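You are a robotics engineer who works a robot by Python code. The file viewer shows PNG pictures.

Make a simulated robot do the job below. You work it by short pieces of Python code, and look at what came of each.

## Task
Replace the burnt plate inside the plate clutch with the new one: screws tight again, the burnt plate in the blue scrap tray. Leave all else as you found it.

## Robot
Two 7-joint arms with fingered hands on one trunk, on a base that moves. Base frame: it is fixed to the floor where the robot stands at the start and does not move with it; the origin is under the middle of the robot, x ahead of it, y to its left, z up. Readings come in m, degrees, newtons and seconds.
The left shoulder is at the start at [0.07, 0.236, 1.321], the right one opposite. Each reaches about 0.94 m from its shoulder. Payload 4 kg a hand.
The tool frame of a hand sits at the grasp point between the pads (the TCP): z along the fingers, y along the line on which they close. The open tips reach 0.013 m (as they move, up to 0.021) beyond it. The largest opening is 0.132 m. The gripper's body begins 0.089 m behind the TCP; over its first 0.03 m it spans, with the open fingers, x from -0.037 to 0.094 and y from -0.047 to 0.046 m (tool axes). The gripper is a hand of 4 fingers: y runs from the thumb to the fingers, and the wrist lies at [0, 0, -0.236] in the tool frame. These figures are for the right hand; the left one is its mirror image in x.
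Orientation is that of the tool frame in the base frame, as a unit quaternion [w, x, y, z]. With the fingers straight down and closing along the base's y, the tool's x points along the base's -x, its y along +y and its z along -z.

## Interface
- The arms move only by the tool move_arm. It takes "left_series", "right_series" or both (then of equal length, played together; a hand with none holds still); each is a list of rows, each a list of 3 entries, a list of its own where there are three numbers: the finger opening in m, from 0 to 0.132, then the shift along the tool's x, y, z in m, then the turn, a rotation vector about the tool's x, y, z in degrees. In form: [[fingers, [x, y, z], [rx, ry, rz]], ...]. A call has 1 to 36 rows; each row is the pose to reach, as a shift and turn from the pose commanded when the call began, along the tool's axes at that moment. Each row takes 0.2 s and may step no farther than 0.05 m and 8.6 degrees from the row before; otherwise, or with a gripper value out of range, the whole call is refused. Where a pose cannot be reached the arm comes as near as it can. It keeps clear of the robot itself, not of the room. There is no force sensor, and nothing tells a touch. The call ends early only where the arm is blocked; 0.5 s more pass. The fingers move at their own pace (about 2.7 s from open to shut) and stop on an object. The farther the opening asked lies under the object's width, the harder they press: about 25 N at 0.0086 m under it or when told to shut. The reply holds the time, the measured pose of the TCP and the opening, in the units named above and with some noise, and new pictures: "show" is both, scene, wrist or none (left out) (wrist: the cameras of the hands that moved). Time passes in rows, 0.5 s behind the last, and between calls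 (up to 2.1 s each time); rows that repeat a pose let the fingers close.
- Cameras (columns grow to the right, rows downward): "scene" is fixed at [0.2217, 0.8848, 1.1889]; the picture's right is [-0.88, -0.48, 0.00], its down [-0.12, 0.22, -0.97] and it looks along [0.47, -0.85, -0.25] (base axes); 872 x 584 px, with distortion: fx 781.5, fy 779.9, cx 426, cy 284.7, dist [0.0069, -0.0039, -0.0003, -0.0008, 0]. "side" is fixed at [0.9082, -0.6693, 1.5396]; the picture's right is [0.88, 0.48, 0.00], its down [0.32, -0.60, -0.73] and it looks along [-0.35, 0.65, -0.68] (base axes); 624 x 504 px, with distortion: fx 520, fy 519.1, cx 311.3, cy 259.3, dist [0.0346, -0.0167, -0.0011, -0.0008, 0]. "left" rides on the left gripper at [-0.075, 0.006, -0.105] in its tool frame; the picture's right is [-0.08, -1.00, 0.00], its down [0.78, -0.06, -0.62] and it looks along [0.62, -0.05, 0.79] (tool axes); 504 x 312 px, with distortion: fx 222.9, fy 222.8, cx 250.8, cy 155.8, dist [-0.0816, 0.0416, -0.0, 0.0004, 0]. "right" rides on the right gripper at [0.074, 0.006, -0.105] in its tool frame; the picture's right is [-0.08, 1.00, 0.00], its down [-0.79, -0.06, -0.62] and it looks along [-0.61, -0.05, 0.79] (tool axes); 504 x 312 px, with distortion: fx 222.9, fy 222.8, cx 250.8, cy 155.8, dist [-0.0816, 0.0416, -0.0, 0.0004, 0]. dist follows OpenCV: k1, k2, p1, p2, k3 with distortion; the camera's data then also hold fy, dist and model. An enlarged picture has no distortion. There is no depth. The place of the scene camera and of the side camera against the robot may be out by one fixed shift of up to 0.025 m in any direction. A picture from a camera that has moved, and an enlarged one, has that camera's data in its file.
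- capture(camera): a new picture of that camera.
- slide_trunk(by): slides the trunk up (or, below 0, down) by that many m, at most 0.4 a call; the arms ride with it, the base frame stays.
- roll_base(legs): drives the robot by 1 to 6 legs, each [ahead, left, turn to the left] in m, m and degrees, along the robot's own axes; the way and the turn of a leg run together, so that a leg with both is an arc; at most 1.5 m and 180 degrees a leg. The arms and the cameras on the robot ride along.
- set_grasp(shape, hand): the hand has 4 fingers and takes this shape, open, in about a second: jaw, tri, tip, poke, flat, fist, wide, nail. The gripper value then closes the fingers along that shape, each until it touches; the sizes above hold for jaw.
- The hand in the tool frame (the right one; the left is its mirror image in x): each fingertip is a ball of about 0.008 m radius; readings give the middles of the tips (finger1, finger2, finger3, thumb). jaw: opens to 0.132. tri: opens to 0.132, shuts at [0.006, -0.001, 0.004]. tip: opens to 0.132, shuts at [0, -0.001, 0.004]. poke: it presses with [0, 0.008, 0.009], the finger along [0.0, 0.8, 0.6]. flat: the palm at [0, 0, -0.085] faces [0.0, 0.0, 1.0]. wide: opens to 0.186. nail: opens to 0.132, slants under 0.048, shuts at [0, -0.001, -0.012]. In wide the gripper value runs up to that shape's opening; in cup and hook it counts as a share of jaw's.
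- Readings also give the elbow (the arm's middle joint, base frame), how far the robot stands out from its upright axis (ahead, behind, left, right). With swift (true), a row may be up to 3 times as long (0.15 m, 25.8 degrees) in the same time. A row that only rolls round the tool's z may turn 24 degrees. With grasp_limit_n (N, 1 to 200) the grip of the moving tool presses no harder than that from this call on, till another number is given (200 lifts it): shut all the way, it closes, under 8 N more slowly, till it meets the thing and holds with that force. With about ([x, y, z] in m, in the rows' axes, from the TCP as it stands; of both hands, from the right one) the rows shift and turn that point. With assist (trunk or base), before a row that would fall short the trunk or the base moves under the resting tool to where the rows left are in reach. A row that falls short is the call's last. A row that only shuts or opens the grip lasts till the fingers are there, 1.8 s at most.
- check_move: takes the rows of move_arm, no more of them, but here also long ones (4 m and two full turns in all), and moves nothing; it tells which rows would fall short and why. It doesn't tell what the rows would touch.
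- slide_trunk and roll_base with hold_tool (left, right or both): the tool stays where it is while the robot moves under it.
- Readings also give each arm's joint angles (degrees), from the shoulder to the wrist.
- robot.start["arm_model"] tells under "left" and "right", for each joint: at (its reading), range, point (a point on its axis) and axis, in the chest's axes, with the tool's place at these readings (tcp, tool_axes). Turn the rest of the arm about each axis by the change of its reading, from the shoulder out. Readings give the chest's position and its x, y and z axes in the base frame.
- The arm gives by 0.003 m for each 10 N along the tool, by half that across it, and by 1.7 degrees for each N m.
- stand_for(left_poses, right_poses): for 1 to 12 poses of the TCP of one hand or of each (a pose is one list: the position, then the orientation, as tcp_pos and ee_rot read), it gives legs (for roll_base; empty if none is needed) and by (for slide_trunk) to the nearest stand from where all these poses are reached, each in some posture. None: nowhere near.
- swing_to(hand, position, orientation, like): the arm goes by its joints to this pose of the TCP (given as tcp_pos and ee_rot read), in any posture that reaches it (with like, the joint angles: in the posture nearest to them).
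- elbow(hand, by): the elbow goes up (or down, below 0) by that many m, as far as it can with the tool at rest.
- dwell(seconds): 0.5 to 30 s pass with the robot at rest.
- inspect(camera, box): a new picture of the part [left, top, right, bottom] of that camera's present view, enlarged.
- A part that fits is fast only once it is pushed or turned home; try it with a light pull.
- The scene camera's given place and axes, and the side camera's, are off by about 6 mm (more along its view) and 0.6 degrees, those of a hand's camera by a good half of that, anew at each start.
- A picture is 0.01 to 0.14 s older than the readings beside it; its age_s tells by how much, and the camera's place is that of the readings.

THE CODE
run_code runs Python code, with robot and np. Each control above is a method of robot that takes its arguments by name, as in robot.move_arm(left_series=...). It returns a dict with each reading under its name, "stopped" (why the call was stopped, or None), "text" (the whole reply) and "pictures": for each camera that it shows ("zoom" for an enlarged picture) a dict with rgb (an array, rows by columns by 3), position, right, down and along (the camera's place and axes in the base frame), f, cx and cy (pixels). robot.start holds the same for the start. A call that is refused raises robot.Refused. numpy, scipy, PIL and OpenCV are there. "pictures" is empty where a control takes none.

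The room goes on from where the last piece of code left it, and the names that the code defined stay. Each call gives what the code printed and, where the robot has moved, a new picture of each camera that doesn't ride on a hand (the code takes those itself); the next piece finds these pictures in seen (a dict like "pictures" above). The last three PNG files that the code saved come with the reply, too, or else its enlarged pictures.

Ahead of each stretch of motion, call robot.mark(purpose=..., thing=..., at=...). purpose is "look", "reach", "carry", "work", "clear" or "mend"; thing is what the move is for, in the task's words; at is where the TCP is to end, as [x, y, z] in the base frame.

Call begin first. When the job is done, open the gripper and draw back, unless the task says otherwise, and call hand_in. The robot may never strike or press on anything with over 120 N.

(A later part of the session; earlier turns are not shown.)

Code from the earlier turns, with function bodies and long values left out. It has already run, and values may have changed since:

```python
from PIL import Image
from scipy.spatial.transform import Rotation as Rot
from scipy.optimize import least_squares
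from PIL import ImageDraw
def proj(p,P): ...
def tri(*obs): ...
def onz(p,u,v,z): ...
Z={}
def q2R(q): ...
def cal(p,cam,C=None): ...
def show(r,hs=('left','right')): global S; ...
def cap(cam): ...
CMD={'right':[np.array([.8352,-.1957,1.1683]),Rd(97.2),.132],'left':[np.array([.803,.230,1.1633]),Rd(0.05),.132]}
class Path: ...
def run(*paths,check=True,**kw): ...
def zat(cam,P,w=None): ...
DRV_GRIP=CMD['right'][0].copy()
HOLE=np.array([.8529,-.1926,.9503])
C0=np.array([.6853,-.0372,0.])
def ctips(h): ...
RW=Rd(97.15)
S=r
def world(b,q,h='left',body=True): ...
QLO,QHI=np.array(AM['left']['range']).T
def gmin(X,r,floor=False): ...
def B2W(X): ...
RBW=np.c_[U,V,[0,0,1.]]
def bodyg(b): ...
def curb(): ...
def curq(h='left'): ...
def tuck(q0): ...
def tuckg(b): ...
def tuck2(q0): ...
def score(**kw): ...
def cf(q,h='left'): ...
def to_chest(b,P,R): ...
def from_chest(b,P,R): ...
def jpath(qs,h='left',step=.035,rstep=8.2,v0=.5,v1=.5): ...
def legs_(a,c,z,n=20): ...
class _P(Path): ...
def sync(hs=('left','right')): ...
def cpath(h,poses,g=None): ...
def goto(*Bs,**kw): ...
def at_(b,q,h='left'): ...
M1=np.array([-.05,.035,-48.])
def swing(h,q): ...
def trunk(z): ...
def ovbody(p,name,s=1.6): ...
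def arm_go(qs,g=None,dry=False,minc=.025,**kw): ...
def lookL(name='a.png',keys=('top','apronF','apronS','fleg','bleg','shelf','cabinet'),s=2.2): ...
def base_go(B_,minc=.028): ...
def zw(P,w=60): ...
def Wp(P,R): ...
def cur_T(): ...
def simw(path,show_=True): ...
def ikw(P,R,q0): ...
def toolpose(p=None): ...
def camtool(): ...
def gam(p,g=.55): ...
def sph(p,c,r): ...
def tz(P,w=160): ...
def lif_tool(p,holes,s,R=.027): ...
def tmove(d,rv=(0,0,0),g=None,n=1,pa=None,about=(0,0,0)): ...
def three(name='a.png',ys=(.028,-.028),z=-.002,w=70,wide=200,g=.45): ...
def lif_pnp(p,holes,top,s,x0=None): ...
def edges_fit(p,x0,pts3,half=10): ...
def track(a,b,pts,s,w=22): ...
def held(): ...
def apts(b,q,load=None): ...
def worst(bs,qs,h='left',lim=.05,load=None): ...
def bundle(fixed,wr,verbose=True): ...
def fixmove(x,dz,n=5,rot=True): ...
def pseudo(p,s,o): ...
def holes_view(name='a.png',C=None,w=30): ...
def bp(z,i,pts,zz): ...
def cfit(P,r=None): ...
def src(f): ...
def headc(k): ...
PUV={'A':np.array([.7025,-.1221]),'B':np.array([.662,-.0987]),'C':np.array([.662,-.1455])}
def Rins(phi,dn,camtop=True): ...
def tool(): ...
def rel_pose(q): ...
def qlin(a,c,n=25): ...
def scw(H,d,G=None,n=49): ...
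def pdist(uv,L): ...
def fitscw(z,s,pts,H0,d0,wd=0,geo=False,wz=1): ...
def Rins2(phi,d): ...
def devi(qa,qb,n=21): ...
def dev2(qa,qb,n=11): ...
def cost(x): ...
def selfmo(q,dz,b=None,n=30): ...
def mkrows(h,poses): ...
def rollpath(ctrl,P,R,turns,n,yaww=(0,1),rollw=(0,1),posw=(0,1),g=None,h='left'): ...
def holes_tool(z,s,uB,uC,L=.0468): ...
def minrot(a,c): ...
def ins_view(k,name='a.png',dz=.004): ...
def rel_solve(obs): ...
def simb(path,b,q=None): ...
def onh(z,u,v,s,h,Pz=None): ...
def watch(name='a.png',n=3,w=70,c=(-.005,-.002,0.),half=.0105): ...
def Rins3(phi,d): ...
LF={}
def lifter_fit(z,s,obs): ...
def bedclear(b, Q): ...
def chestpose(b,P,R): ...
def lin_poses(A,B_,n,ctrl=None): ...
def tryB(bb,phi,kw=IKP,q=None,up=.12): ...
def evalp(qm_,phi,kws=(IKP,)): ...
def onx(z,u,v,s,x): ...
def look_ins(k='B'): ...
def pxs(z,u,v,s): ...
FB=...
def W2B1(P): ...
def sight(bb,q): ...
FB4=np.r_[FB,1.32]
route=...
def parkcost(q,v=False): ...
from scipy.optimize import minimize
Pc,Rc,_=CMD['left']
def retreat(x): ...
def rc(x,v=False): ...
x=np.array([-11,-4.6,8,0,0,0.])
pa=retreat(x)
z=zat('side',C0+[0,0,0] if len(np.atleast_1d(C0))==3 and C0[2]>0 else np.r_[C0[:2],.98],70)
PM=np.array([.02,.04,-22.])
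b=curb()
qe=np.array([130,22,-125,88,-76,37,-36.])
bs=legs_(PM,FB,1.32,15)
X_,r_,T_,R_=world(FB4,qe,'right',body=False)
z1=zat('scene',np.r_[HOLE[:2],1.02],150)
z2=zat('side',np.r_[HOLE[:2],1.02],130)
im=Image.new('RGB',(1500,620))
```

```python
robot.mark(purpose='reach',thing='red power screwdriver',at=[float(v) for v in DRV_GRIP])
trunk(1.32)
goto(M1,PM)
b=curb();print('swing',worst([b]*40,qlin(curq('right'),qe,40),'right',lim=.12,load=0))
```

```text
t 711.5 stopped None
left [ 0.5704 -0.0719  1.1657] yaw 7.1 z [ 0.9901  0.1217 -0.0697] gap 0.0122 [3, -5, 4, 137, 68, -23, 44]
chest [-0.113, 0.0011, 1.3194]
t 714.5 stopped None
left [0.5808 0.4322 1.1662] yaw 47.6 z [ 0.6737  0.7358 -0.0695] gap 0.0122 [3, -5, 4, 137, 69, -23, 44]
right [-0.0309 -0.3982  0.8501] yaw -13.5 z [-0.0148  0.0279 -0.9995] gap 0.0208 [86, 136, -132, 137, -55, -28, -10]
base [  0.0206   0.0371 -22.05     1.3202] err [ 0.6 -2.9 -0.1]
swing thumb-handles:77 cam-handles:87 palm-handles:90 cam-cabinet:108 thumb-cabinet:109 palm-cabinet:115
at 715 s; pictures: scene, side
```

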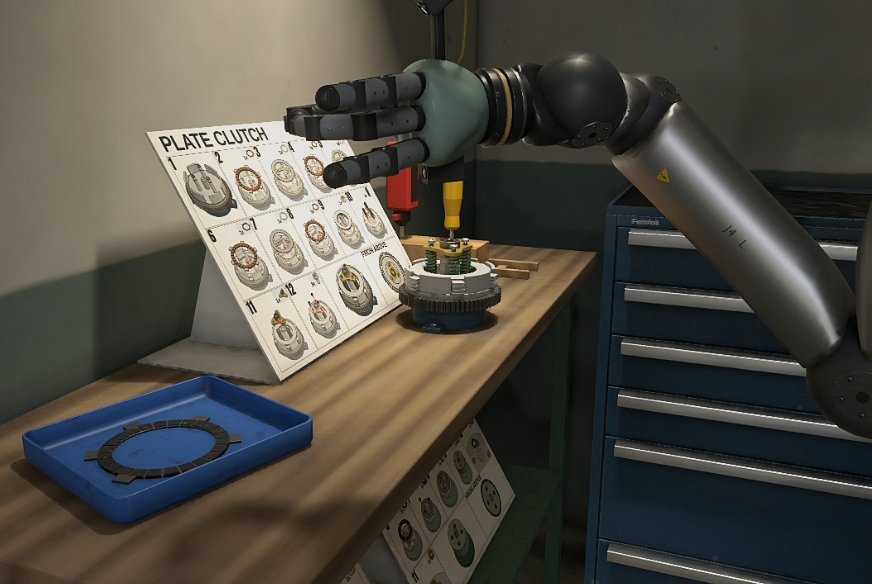

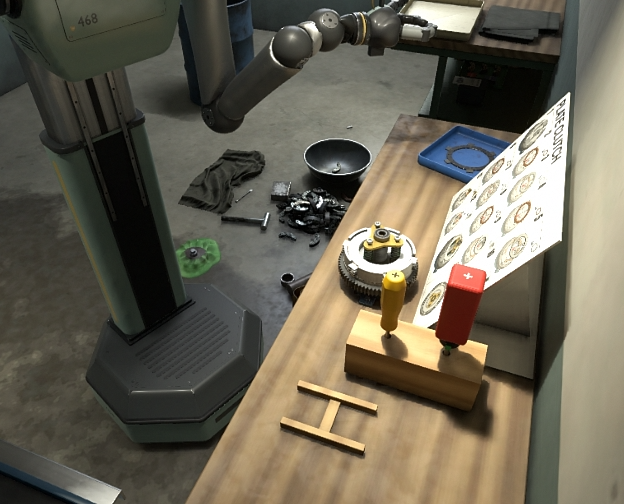

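```python
try:
    swing('right',qe)
except robot.Refused as e:
    print('refused',e);raise
r=robot.set_grasp(shape='jaw',hand='right');show(r,['right']);CMD['right'][2]=0.132
bs=legs_(curb(),FB,curb()[3],15);print('L',worst(bs,[curq()]*99,lim=.12),'| R',worst(bs,[curq('right')]*99,'right',lim=.12,load=0),'| body %.3f'%min(bodyg(x).min() for x in bs))
print(world(FB4,curq('right'),'right',body=False)[2])
```

```text
t 720.0 stopped None
right [ 0.5149 -0.2742  1.1793] yaw 79.9 z [-0.0161 -0.0213 -0.9996] gap 0.0208 [132, 23, -126, 90, -75, 37, -35]
t 720.9 stopped None
right [ 0.5148 -0.2742  1.1793] yaw 79.9 z [-0.0161 -0.0213 -0.9996] gap 0.1312 [132, 23, -126, 90, -75, 37, -35]
L  | R thumb-bposter:51 fing-drivers:72 load-bposter:74 load-drivers:80 thumb-drivers:82 fing-bposter:84 palm-bposter:115 | body 0.103
[ 0.7432 -0.2707  1.1838]
at 721 s; pictures: scene, side
```

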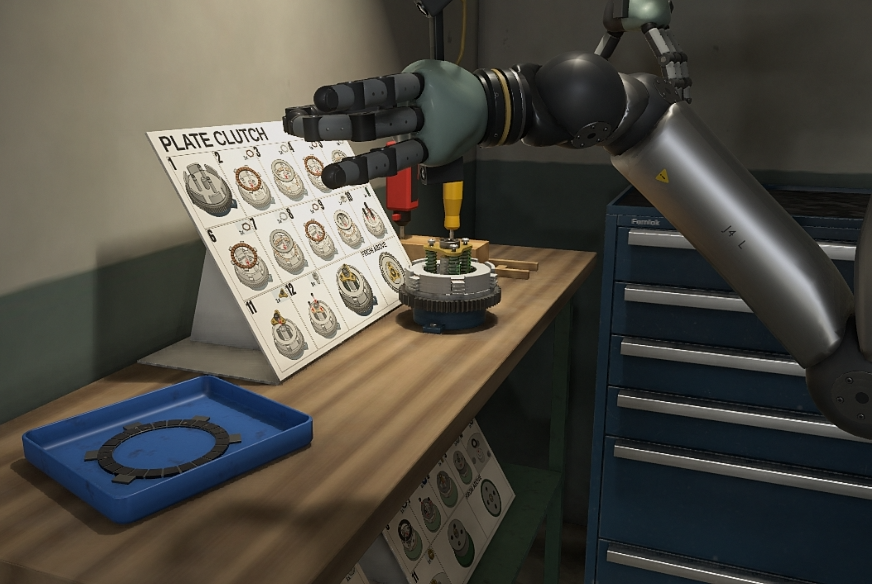

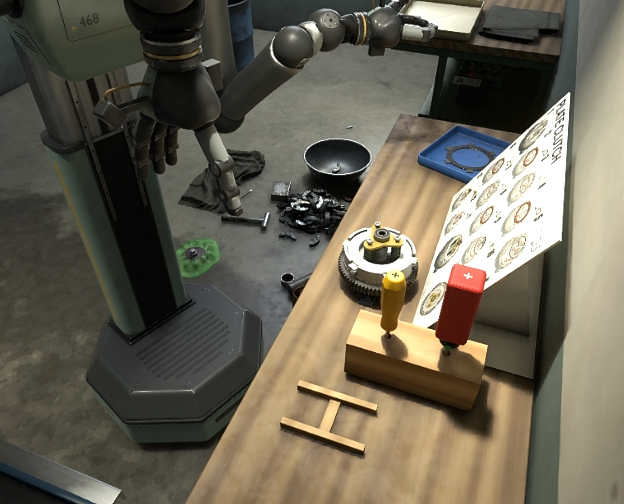

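```python
goto(FB)
print(S['robot x, y, heading'])
z1=zat('scene',np.r_[HOLE[:2],1.06],200);z2=zat('side',np.r_[HOLE[:2],1.06],160)
im=Image.new('RGB',(1500,620));im.paste(Image.fromarray(gam(z1,.7)['rgb']),(0,0));im.paste(Image.fromarray(gam(z2,.8)['rgb']),(876,0));im.save('a.png')
zr=cap('right');Image.fromarray(zr['rgb']).resize((1008,624),Image.BICUBIC).save('b.png')
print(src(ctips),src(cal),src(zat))
```

```text
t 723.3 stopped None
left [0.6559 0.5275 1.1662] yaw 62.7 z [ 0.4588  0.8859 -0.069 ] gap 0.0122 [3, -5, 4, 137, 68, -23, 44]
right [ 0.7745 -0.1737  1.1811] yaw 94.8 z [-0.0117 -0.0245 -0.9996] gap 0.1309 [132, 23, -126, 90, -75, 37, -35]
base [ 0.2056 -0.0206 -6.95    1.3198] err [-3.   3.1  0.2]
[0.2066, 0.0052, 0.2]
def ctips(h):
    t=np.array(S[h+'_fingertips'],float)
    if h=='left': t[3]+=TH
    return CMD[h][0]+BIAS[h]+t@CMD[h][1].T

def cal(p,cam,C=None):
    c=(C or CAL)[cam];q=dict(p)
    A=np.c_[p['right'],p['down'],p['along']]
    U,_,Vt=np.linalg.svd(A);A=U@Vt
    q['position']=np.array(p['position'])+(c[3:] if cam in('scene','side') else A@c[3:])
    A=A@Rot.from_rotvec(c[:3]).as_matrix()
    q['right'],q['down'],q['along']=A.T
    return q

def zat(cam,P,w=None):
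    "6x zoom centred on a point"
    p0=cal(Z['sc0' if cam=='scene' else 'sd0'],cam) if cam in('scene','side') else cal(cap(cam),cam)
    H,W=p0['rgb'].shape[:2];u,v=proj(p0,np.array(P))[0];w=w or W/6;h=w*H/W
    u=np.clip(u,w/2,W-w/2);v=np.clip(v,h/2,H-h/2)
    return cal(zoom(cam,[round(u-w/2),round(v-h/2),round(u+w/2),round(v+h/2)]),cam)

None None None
at 723 s; pictures: scene, side, a.png, b.png
```

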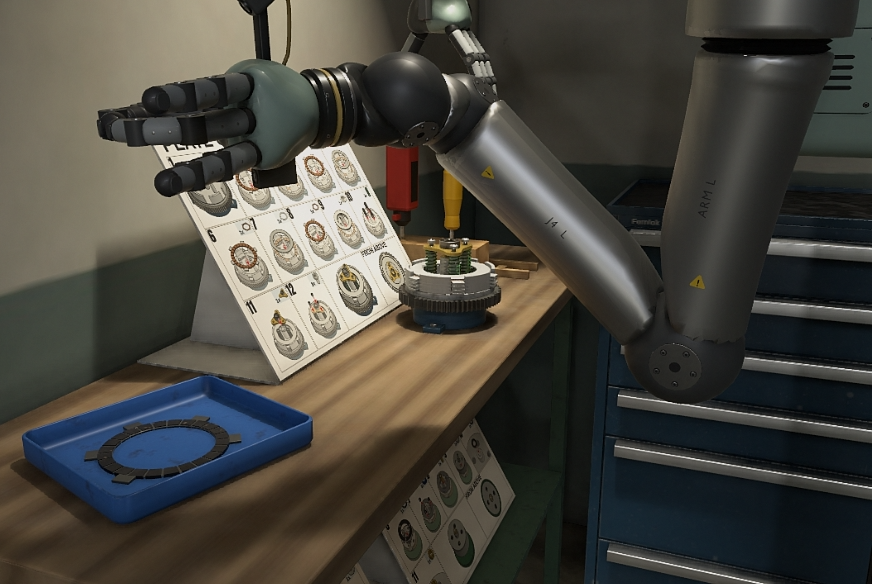

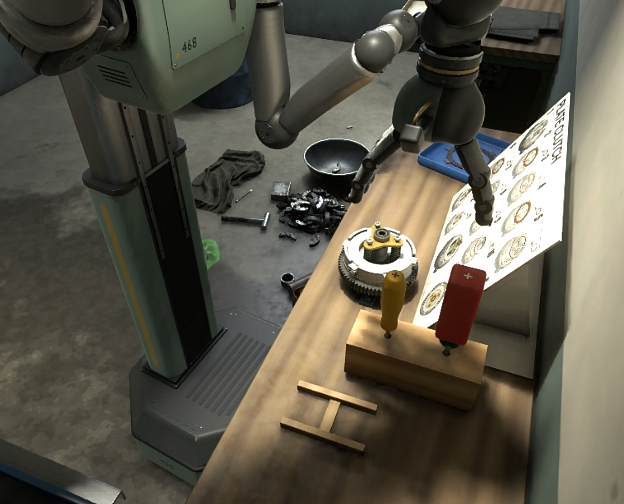

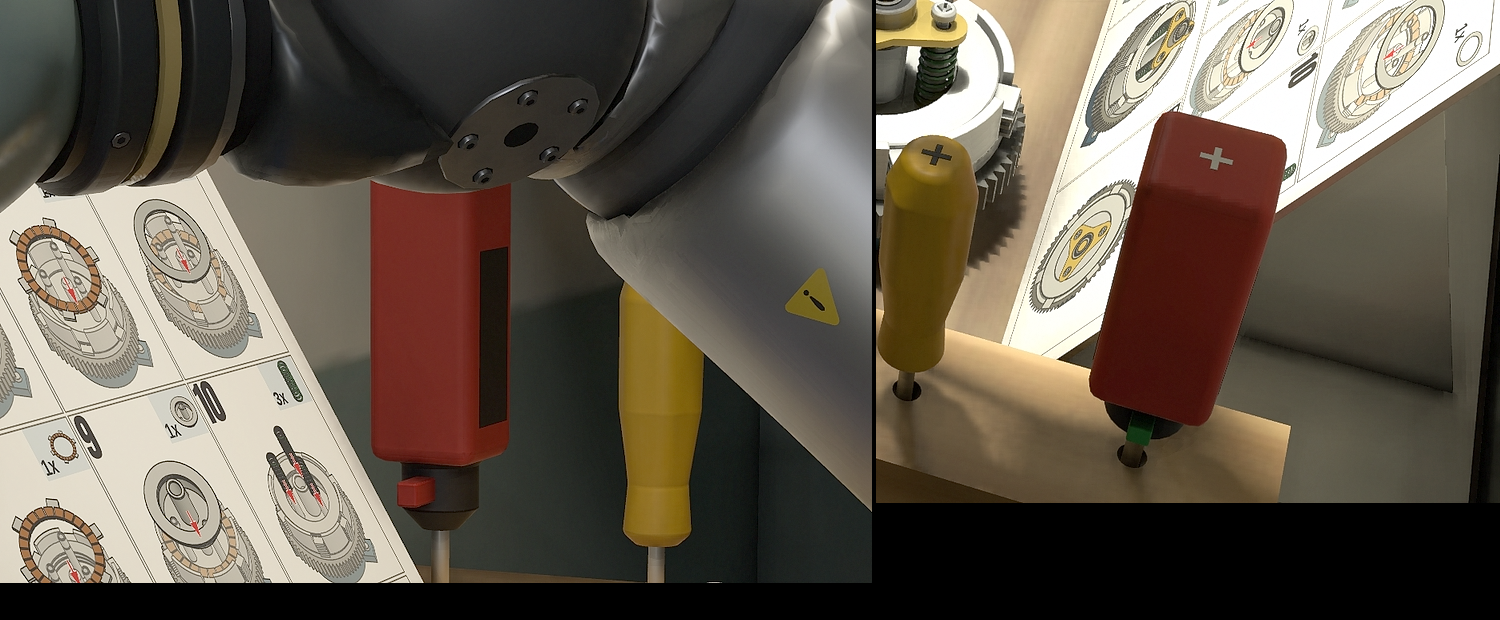

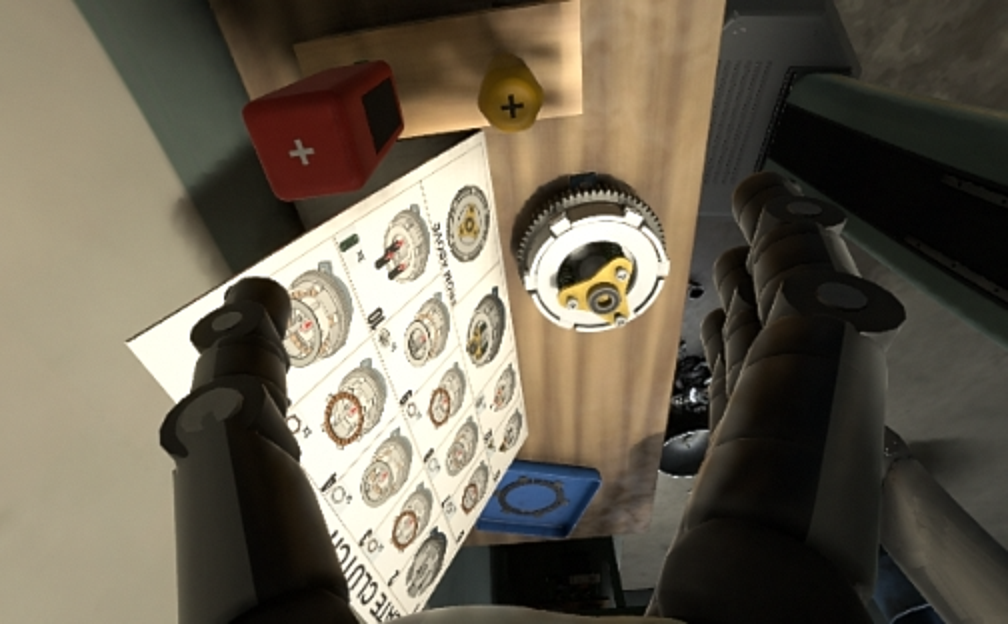

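```python
zr=cal(cap('right'),'right')
TOPR=np.array([HOLE[0],HOLE[1],1.106]);TOPY=np.array([.767,-.206,1.0765])
zs_=[zat('right',P,60) for P in (TOPR,TOPY,LF['O'])]
im=Image.new('RGB',(1512,620))
for i,(z,P) in enumerate(zip(zs_,(TOPR,TOPY,LF['O']))):
    t=Image.fromarray(gam(z,.6)['rgb']);u,v=proj(z,P)[0];ImageDraw.Draw(t).ellipse([u-3,v-3,u+3,v+3],outline=(0,255,0));im.paste(t,(504*i,0));print(u,v)
for i,(z,P) in enumerate([(zat('side',TOPR,60),TOPR),(zat('side',TOPY,60),TOPY)]):
    t=Image.fromarray(gam(z,.6)['rgb']);u,v=proj(z,P)[0];ImageDraw.Draw(t).ellipse([u-3,v-3,u+3,v+3],outline=(0,255,0));im.paste(t.crop((0,100,624,400)),(630*i,318));zs_.append(z);print(u,v)
im.save('a.png')
```

```text
256.4909033565011 158.62044975225774
251.61640112715233 157.95586944706952
250.62196178160468 156.47100807304057
308.9965361968457 253.96326969415043
315.834640463847 249.3143889944767
at 723 s; pictures: a.png
```

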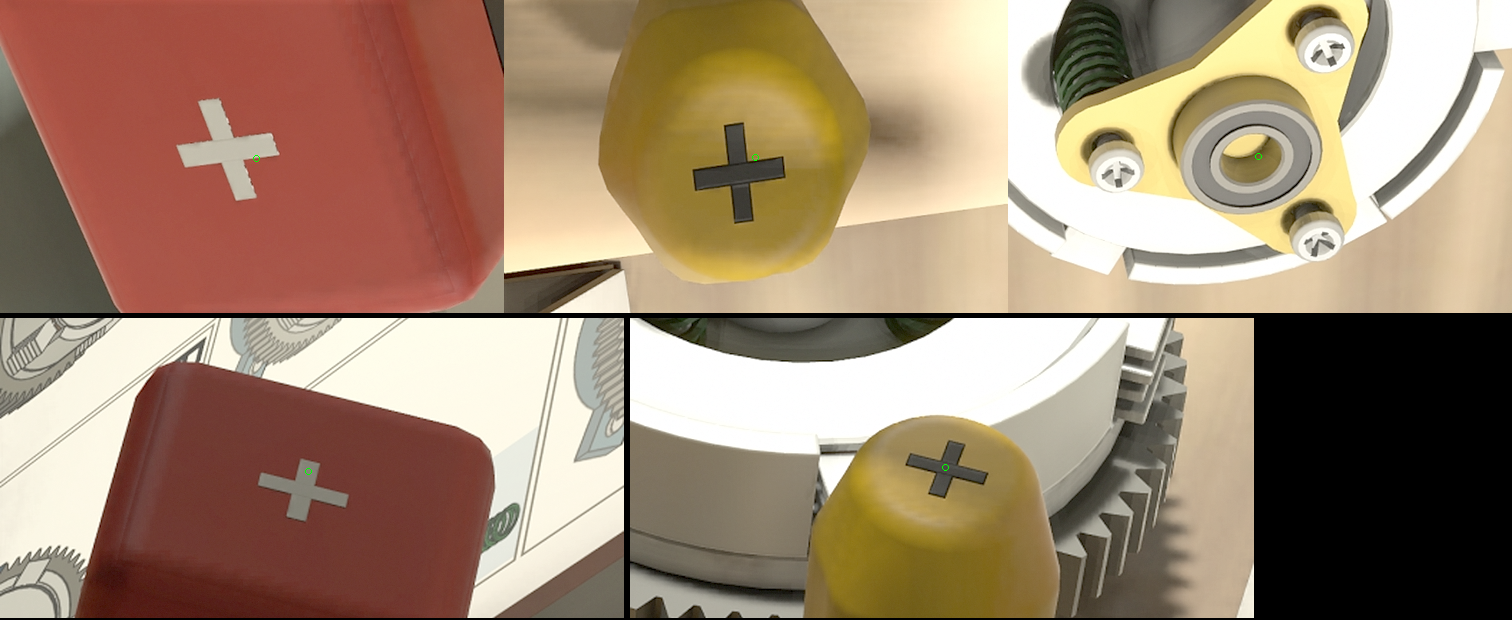

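```python
def shf(z,d): q=dict(z);q['position']=z['position']+d;return q
HT={k:B2W(np.r_[PUV[k],.990])[0] for k in 'ABC'}
obs=[(zs_[1],TOPY,(235,173)),(zs_[2],LF['O']+RBW@[.0003,0,0],(244,158)),(zs_[2],HT['A'],(108,173)),(zs_[2],HT['B'],(311,244)),(zs_[2],HT['C'],(319,52))]
o=least_squares(lambda d:np.concatenate([proj(shf(z,d/1000),P)[0]-u for z,P,u in obs]),np.zeros(3));print('hand true-reading',o.x.round(2),o.fun.round(1))
dH=o.x/1000
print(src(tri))
print(tri([(shf(zs_[0],dH),228,150),(zs_[3],303,272)]))
print('reading',S['right_tcp_pos'],'cmd',CMD['right'][0])
```

```text
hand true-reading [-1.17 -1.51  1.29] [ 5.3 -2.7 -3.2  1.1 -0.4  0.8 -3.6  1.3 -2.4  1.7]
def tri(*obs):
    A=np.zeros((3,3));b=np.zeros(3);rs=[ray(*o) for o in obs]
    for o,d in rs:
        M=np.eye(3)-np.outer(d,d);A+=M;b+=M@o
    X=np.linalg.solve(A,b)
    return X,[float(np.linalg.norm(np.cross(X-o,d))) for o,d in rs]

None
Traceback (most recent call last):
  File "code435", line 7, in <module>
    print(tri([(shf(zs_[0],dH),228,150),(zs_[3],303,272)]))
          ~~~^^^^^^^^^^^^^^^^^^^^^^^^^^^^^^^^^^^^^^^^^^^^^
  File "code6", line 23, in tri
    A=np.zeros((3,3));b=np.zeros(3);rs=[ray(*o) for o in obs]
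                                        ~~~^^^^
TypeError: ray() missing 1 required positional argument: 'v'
at 723 s; pictures: none, as the robot has not moved
```

```python
print('red top',tri((shf(zs_[0],dH),228,150),(zs_[3],303,272)))
print('yellow top',tri((shf(zs_[1],dH),235,173),(zs_[4],317,251)))
print('reading',S['right_tcp_pos'],'cmd',CMD['right'][0])
# driver yaw from the side camera's cross
a=onz(zs_[3],260,479-218,1.106);c=onz(zs_[3],347,501-218,1.106);print(a,c,np.degrees(np.arctan2(*(c-a)[1::-1])))
a=onz(zs_[3],165,362-218,1.1055);c=onz(zs_[3],470,428-218,1.1055);print(np.degrees(np.arctan2(*(c-a)[1::-1])))
```

```text
red top (array([ 0.8539, -0.1954,  1.1065]), [0.0010013747476933928, 0.0010013747476931927])
yellow top (array([ 0.7673, -0.2057,  1.0761]), [0.00023419963816247147, 0.00023419963816233218])
reading [0.7745, -0.1737, 1.1811] cmd [ 0.7745 -0.1737  1.1811]
[ 0.8482 -0.1964  1.106 ] [ 0.8581 -0.1952  1.106 ] 7.057155559462215
9.769721722568912
at 723 s; pictures: none, as the robot has not moved
```

```python
G=np.array([0.8545,-0.1925,1.0395])
pa=Path('right').curve([G+[0,0,.15],G+[0,0,.135],G+[0,0,.10]],G,RW,g=.064,step=.025,rot=(0,.5),v0=.5,v1=.3)
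for e in pa.p: print((e[0]-G).round(3),end=' ')
robot.mark(purpose='reach',thing='red power screwdriver',at=[float(v) for v in G])
print(robot.check_move(right_series=mkrows('right',pa.p))['text'])
```

```text
[-0.068  0.016  0.143] [-0.052  0.012  0.144] [-0.032  0.007  0.143] [-0.012  0.003  0.134] [-0.003  0.001  0.111] [-0.001  0.     0.087] [-0.     0.     0.063] [-0.     0.     0.041] [-0.     0.     0.023] [-0.     0.     0.009] [0. 0. 0.] every row is in reach
right fingertips at the last pose, as now bent (base frame): [[0.784, -0.224, 1.033], [0.781, -0.202, 1.032], [0.778, -0.179, 1.033], [0.929, -0.183, 1.034]]
at 723 s; pictures: scene, side
```

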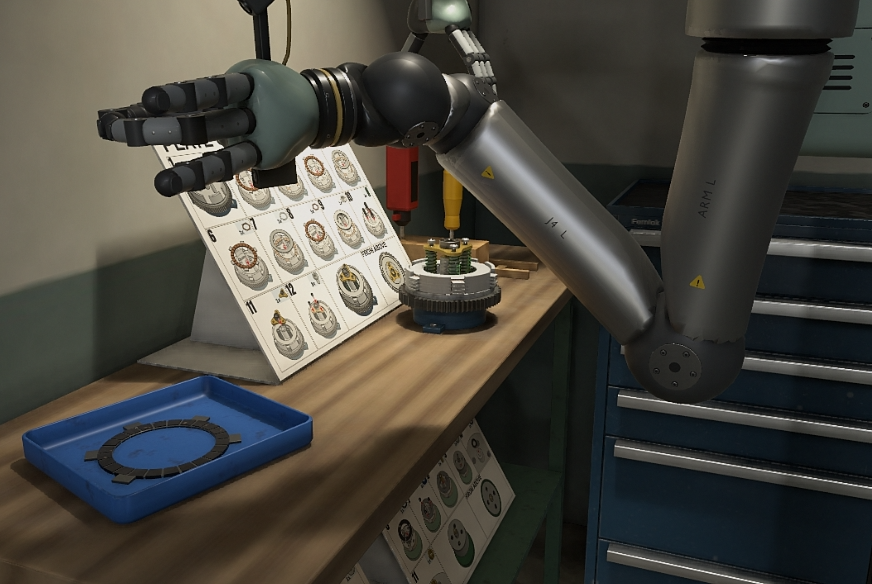

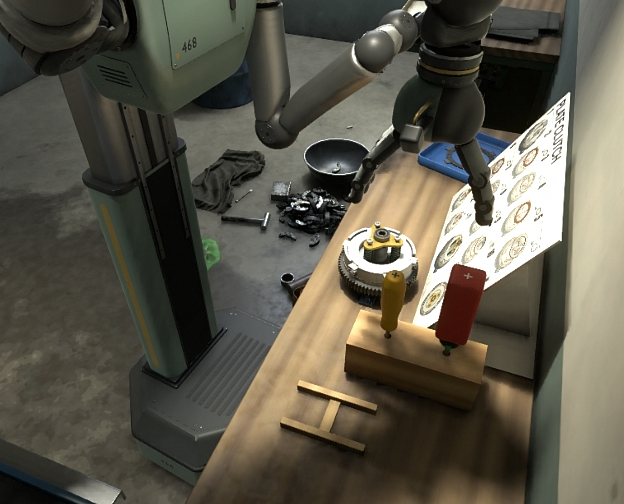

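```python
pa=Path('right').curve([G+[0,0,.15],G+[0,0,.135],G+[0,0,.10]],G,RW,g=.064,step=.021,rot=(0,.5),v0=.5,v1=.3)
run(pa,grasp_limit_n=200)
def drv_view(P,w1=150,w2=120,name='a.png'):
    z1=zat('scene',P,w1);z2=zat('side',P,w2)
    im=Image.new('RGB',(1500,590));im.paste(Image.fromarray(gam(z1,.6)['rgb']),(0,0));im.paste(Image.fromarray(gam(z2,.6)['rgb']),(876,0));im.save(name);return z1,z2
z1,z2=drv_view(np.r_[HOLE[:2],1.035])
zr=cal(cap('right'),'right');Image.fromarray(gam(zr,.6)['rgb']).resize((1008,624),Image.BICUBIC).save('b.png');print(S['right_fingertips'])
```

```text
t 726.3 stopped None
right [ 0.8535 -0.1939  1.0387] yaw 96.7 z [ 0. -0. -1.] gap 0.0637 [112, 19, -129, 72, -66, 29, -45]
 rows 13 reading-cmd mm [-1.  -1.4 -0.8]
[[0.0224, 0.04, 0.0051], [0.0008, 0.0386, 0.0052], [-0.0229, 0.04, 0.0052], [-0.0008, -0.0406, 0.0041]]
at 726 s; pictures: scene, side, a.png, b.png
```

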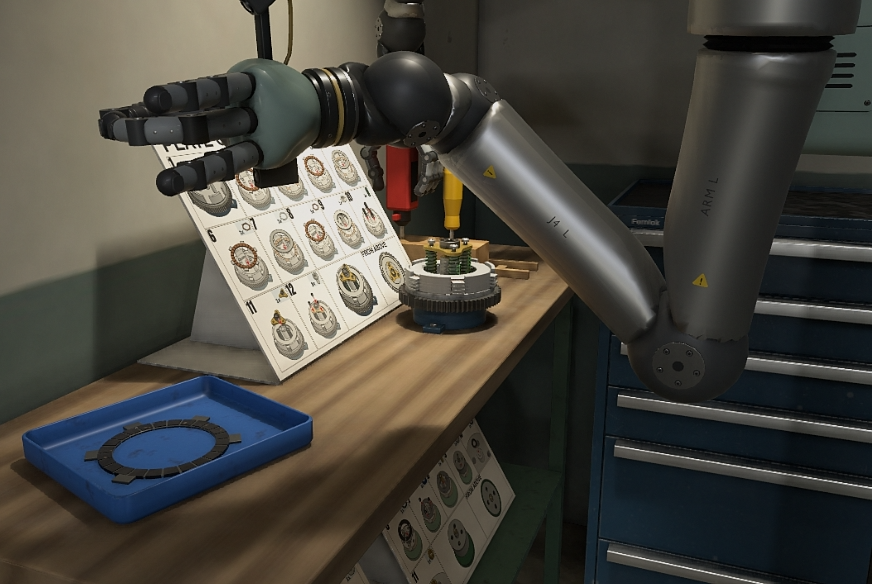

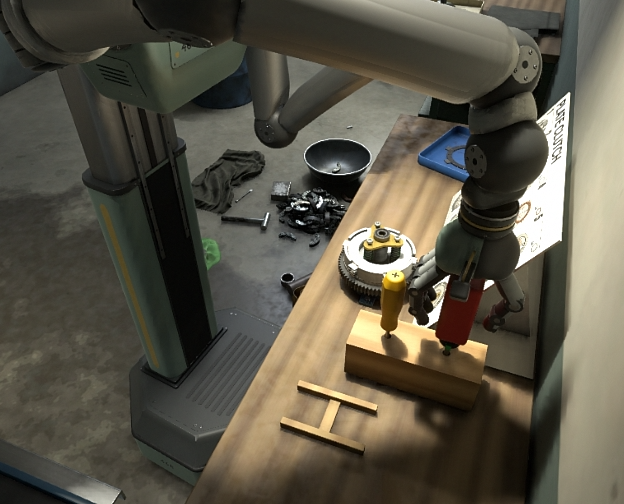

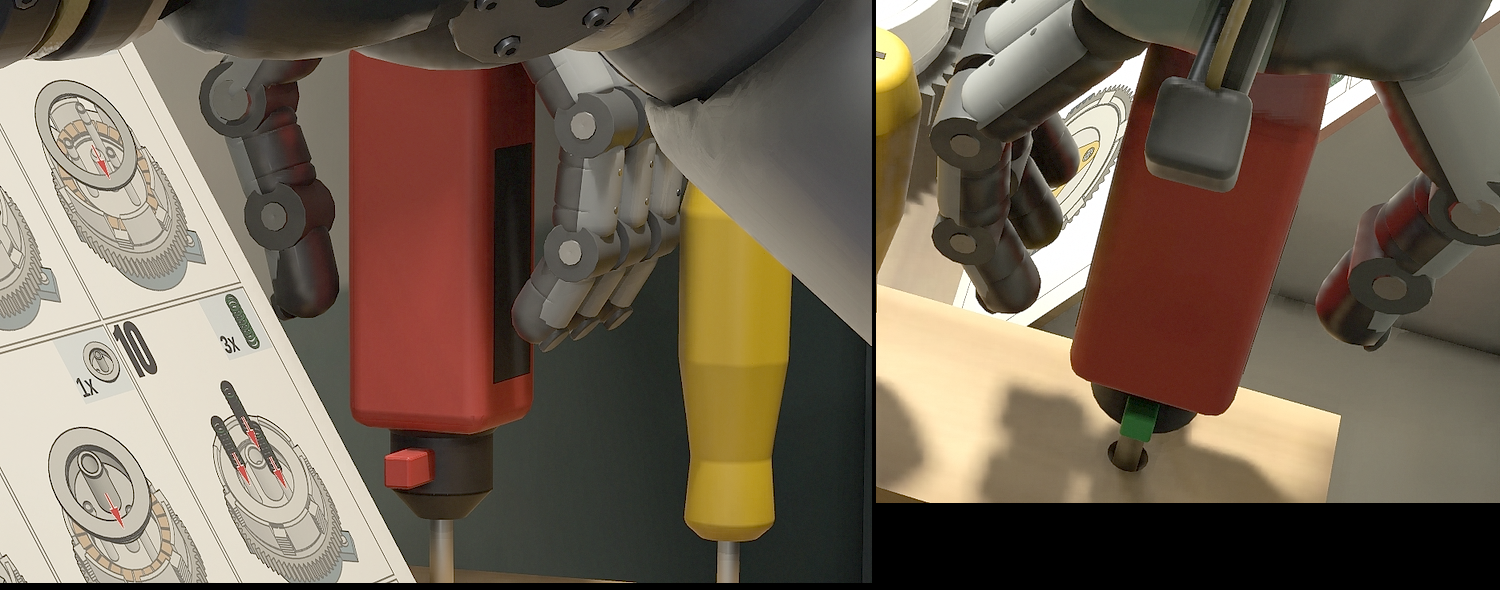

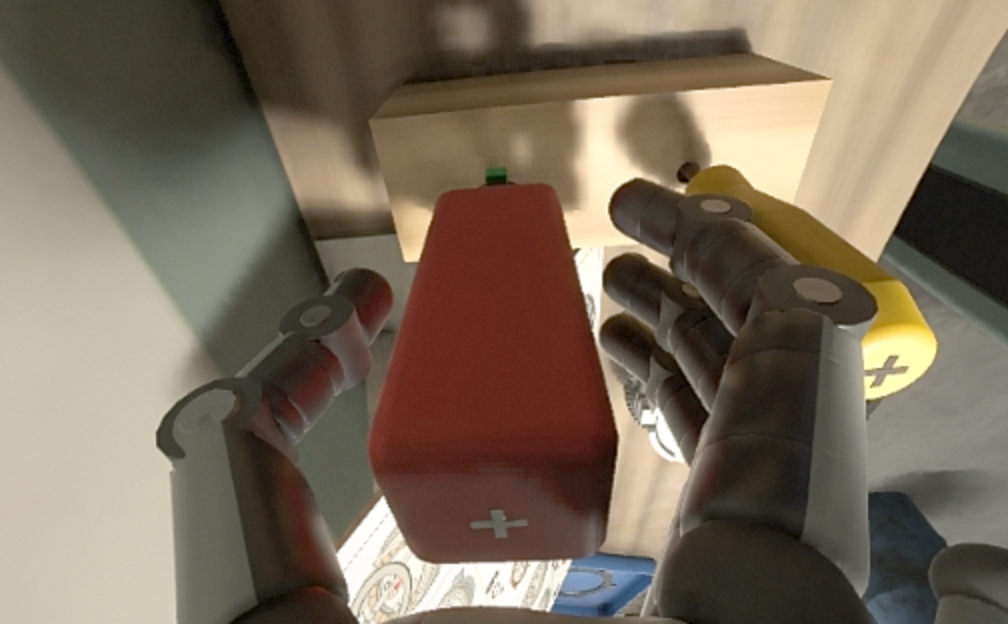

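```python
def toolR(): return np.array(S['right_tcp_pos']),q2R(S['right_ee_rot'])
Pt,Rt=toolR()
top=onz(zr,249,261.5,1.1065-dH[2]);print('top in tool',(Rt.T@(top-Pt)*1000).round(1))
for u,v in [(440,193),(556,188)]: print((Rt.T@(onz(zr,u/2,v/2,1.013-dH[2])-Pt)*1000).round(1))
```

```text
top in tool [ -3.2  -2.4 -66.5]
[ 21.7 -19.4  27. ]
[20.5 17.  27. ]
at 726 s; pictures: none, as the robot has not moved
```

```python
sd=cal(Z['sd0'],'side');sc_=cal(Z['sc0'],'scene')
print('poster top right',W2B1(tri((sd,561,241),(sc_,335,117))[0]),'bottom right',W2B1(onz(sd,405,333,.881)))
G1=G+RBW@[.001,0,0]
run(Path('right').to(G1,g=0.,n=1).grip(0.,7),check=False)
print(S['right_finger_gap'],S['right_fingertips'])
z1,z2=drv_view(np.r_[HOLE[:2],1.02])
```

```text
poster top right [ 0.9121 -0.2458  1.1449] bottom right [ 0.7539 -0.2252  0.881 ]
t 728.3 stopped None
right [ 0.8558 -0.1921  1.0381] yaw 96.8 z [-0.0043  0.0012 -1.    ] gap 0.0352 [112, 19, -129, 72, -66, 29, -45]
 rows 8 reading-cmd mm [ 0.3  0.3 -1.4]
0.0352 [[0.023, 0.024, 0.0054], [0.0, 0.0267, 0.0046], [-0.0233, 0.0243, 0.0048], [-0.0003, -0.0271, 0.0036]]
at 728 s; pictures: scene, side, a.png
```

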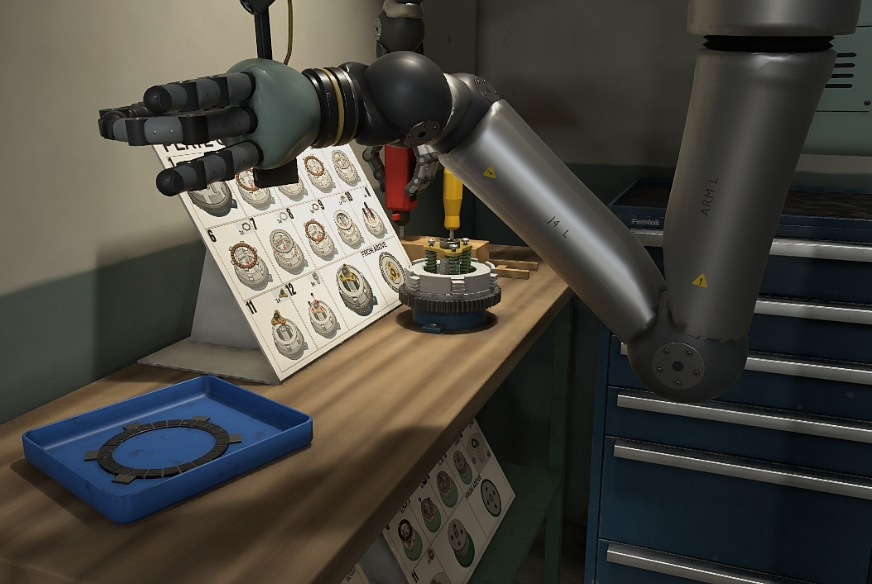

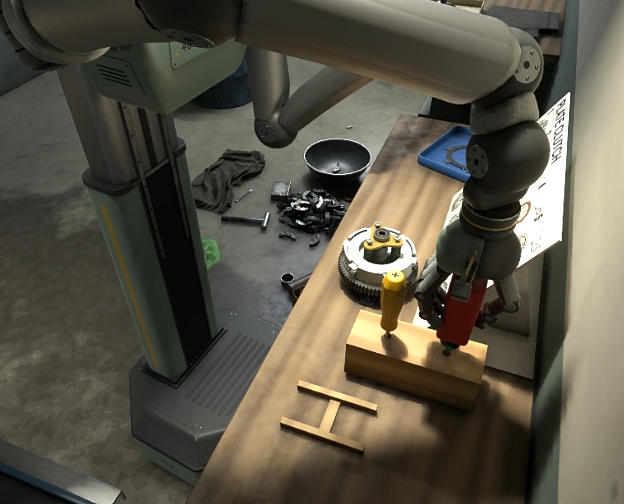

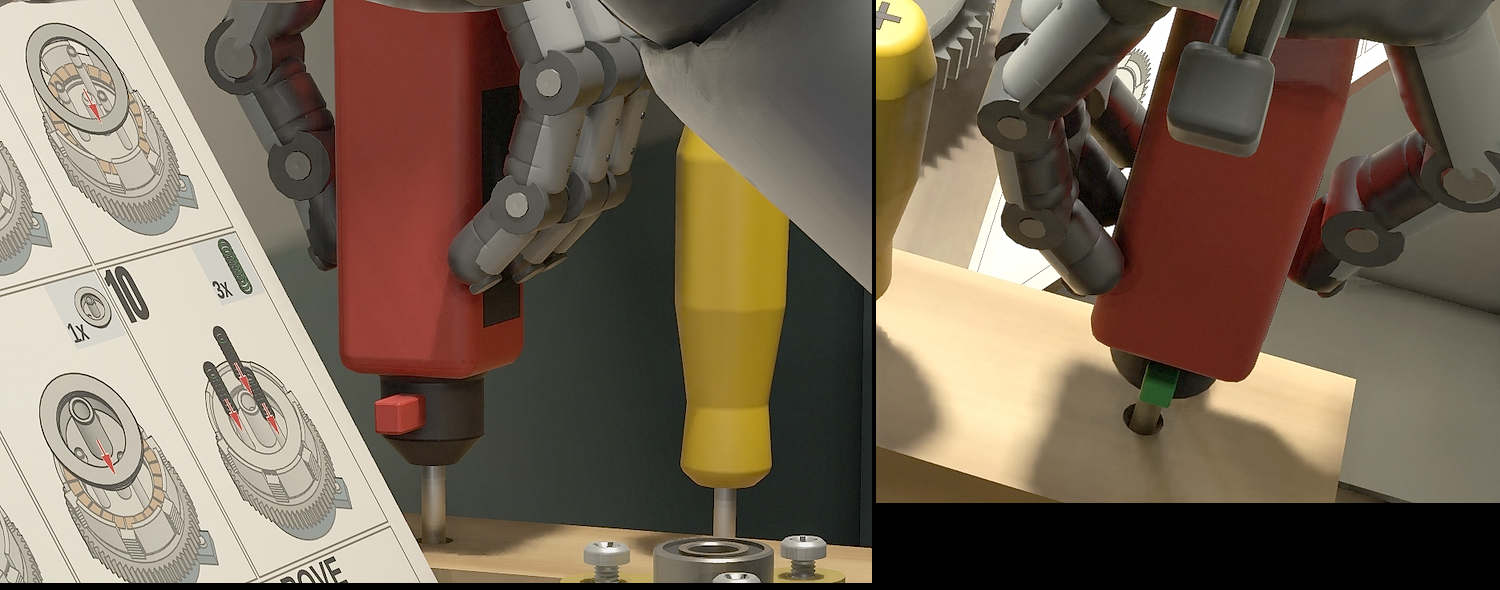

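```python
TIPW=np.array([HOLE[0],HOLE[1],.8863]);OFF=G1-TIPW;print(OFF)
PA=HT['A']+[0,0,.012]+OFF
robot.mark(purpose='carry',thing='red power screwdriver',at=[float(v) for v in PA])
pa=Path('right')
for dz in [.006,.02,.04,.062,.083]: pa.to(G1+[0,0,dz],n=1)
pa.curve([G1+[0,0,.14],B2W(np.array([.75,-.21,1.18]))[0],PA+[0,0,.025]],PA,step=.03,v0=.8,v1=.3)
print([(W2B1(e[0])-[0,0,OFF[2]]).round(3).tolist() for e in pa.p])
run(pa)
print(S['right_finger_gap'],S['right_fingertips'])
def scr_view(k,dz=.006,name='a.png'):
    P=HT[k]+[0,0,dz];z1=zat('scene',P,60);z2=zat('side',P,44)
    im=Image.new('RGB',(1500,590));im.paste(Image.fromarray(gam(z1,.65)['rgb']),(0,0));im.paste(Image.fromarray(gam(z2,.65)['rgb']),(876,0));im.save(name);return z1,z2
z1,z2=scr_view('A')
y1,y2=drv_view(HT['A']+[0,0,.06],170,130,'b.png')
```

```text
[0.0026 0.0002 0.1532]
[[0.825, -0.297, 0.892], [0.825, -0.297, 0.906], [0.825, -0.297, 0.926], [0.825, -0.297, 0.948], [0.825, -0.297, 0.969], [0.821, -0.292, 0.99], [0.808, -0.276, 1.005], [0.791, -0.255, 1.014], [0.774, -0.231, 1.019], [0.757, -0.206, 1.022], [0.741, -0.182, 1.022], [0.727, -0.16, 1.02], [0.716, -0.141, 1.017], [0.708, -0.127, 1.011], [0.705, -0.122, 1.002]]
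t 731.8 stopped None
right [ 0.7149 -0.0325  1.1544] yaw 96.6 z [ 0. -0. -1.] gap 0.0352 [128, 13, -115, 99, -69, 34, -12]
 rows 15 reading-cmd mm [ 0.1  1.  -0.8]
0.0352 [[0.023, 0.024, 0.0054], [0.0, 0.0267, 0.0046], [-0.0233, 0.0243, 0.0048], [-0.0003, -0.0271, 0.0036]]
at 732 s; pictures: scene, side, a.png, b.png
```

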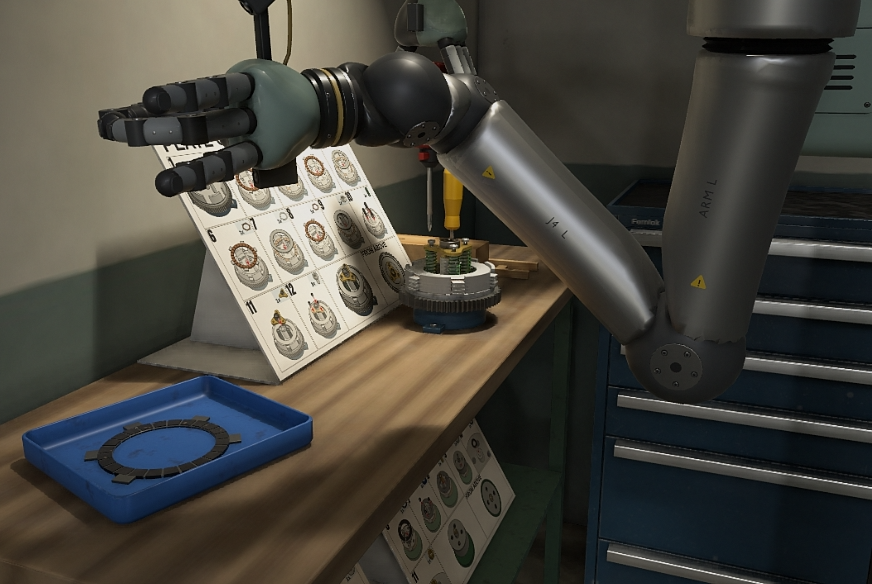

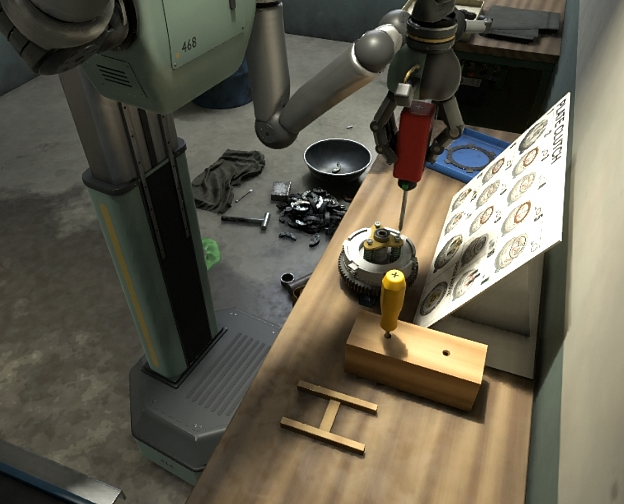

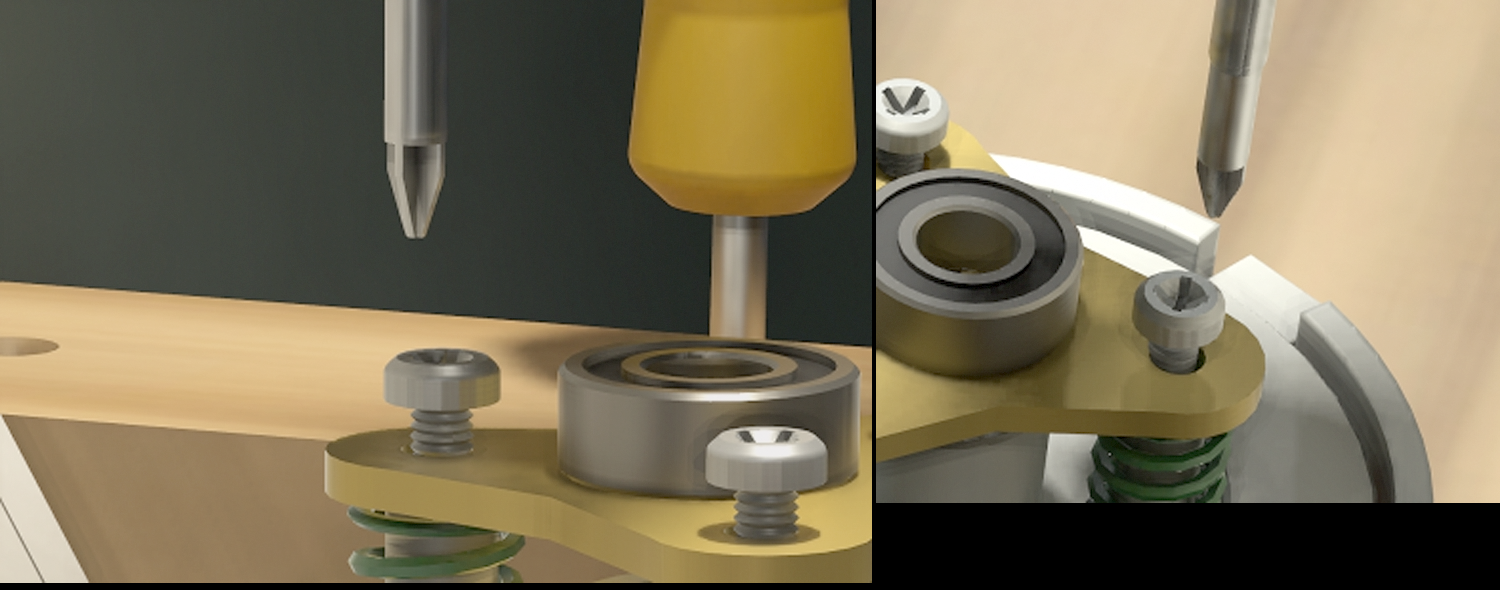

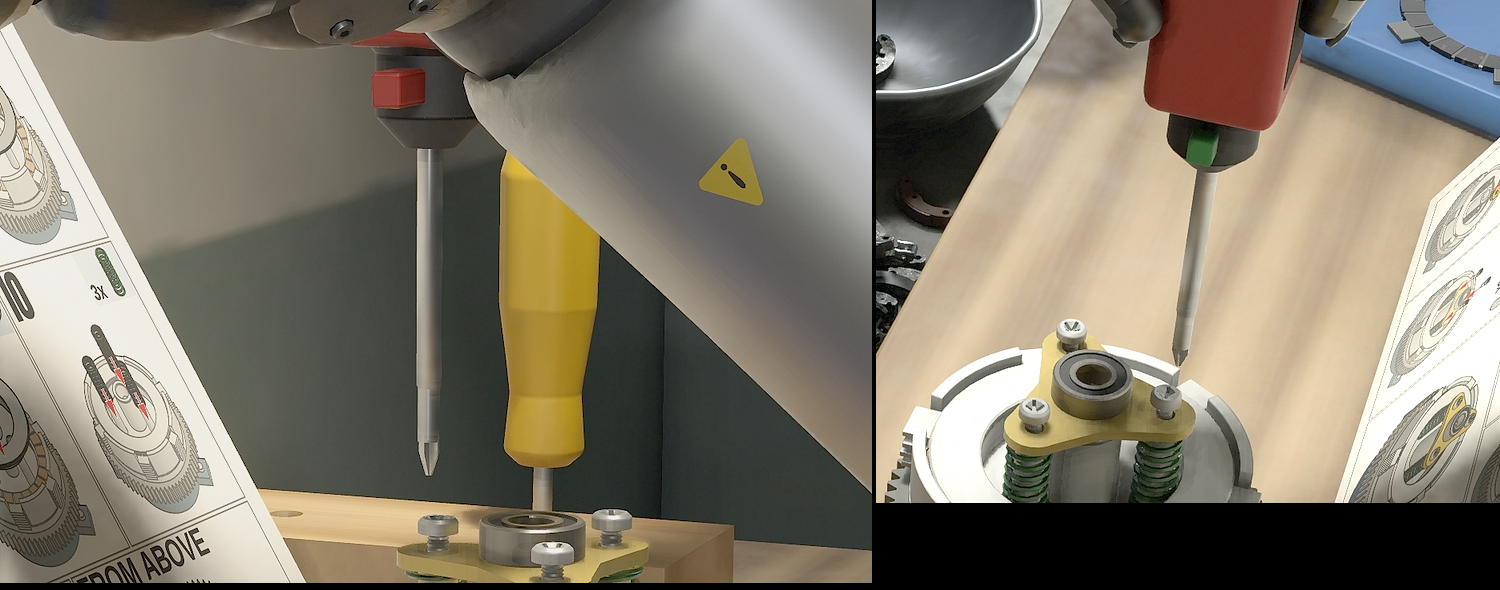

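```python
tip,e1=tri((z1,416.5,237),(z2,339,216));hd,e2=tri((z1,442,358),(z2,305,294))
print(tip,e1,hd,e2,'tip-head',((tip-hd)*1000).round(2),'HT',HT['A'])
t0,_=tri((y1,429.5,474),(y2,304,366));t1,_=tri((y1,429.5,149),(y2,331,168));ax=(t1-t0)/np.linalg.norm(t1-t0);print('axis',ax,np.linalg.norm(t1-t0))
print('cmd-tip',CMD['right'][0]-tip)
```

```text
[ 0.7142 -0.0323  1.0015] [0.00025661114505993863, 0.00025661114505999935] [ 0.7122 -0.034   0.9899] [8.09423528597547e-05, 8.094235285953856e-05] tip-head [ 2.05  1.67 11.58] HT [ 0.7122 -0.0337  0.99  ]
axis [ 0.0113 -0.035   0.9993] 0.08471453336779475
cmd-tip [ 0.0006 -0.0011  0.1537]
at 732 s; pictures: none, as the robot has not moved
```

```python
P0=CMD['right'][0].copy();d=np.r_[(hd-tip)[:2],0]
robot.mark(purpose='work',thing='rear clutch screw',at=[float(v) for v in P0+d-[0,0,.0196]])
run(Path('right').to(P0+d+[0,0,-.005],n=1).to(P0+d+[0,0,-.010],n=1).to(P0+d+[0,0,-.0135],n=1),check=False)
z1,z2=scr_view('A')
```

```text
t 732.6 stopped None
right [ 0.7128 -0.0342  1.1398] yaw 96.7 z [ 0. -0. -1.] gap 0.0352 [127, 13, -115, 100, -68, 32, -12]
 rows 3 reading-cmd mm [ 0.   1.  -1.9]
at 733 s; pictures: scene, side, a.png
```

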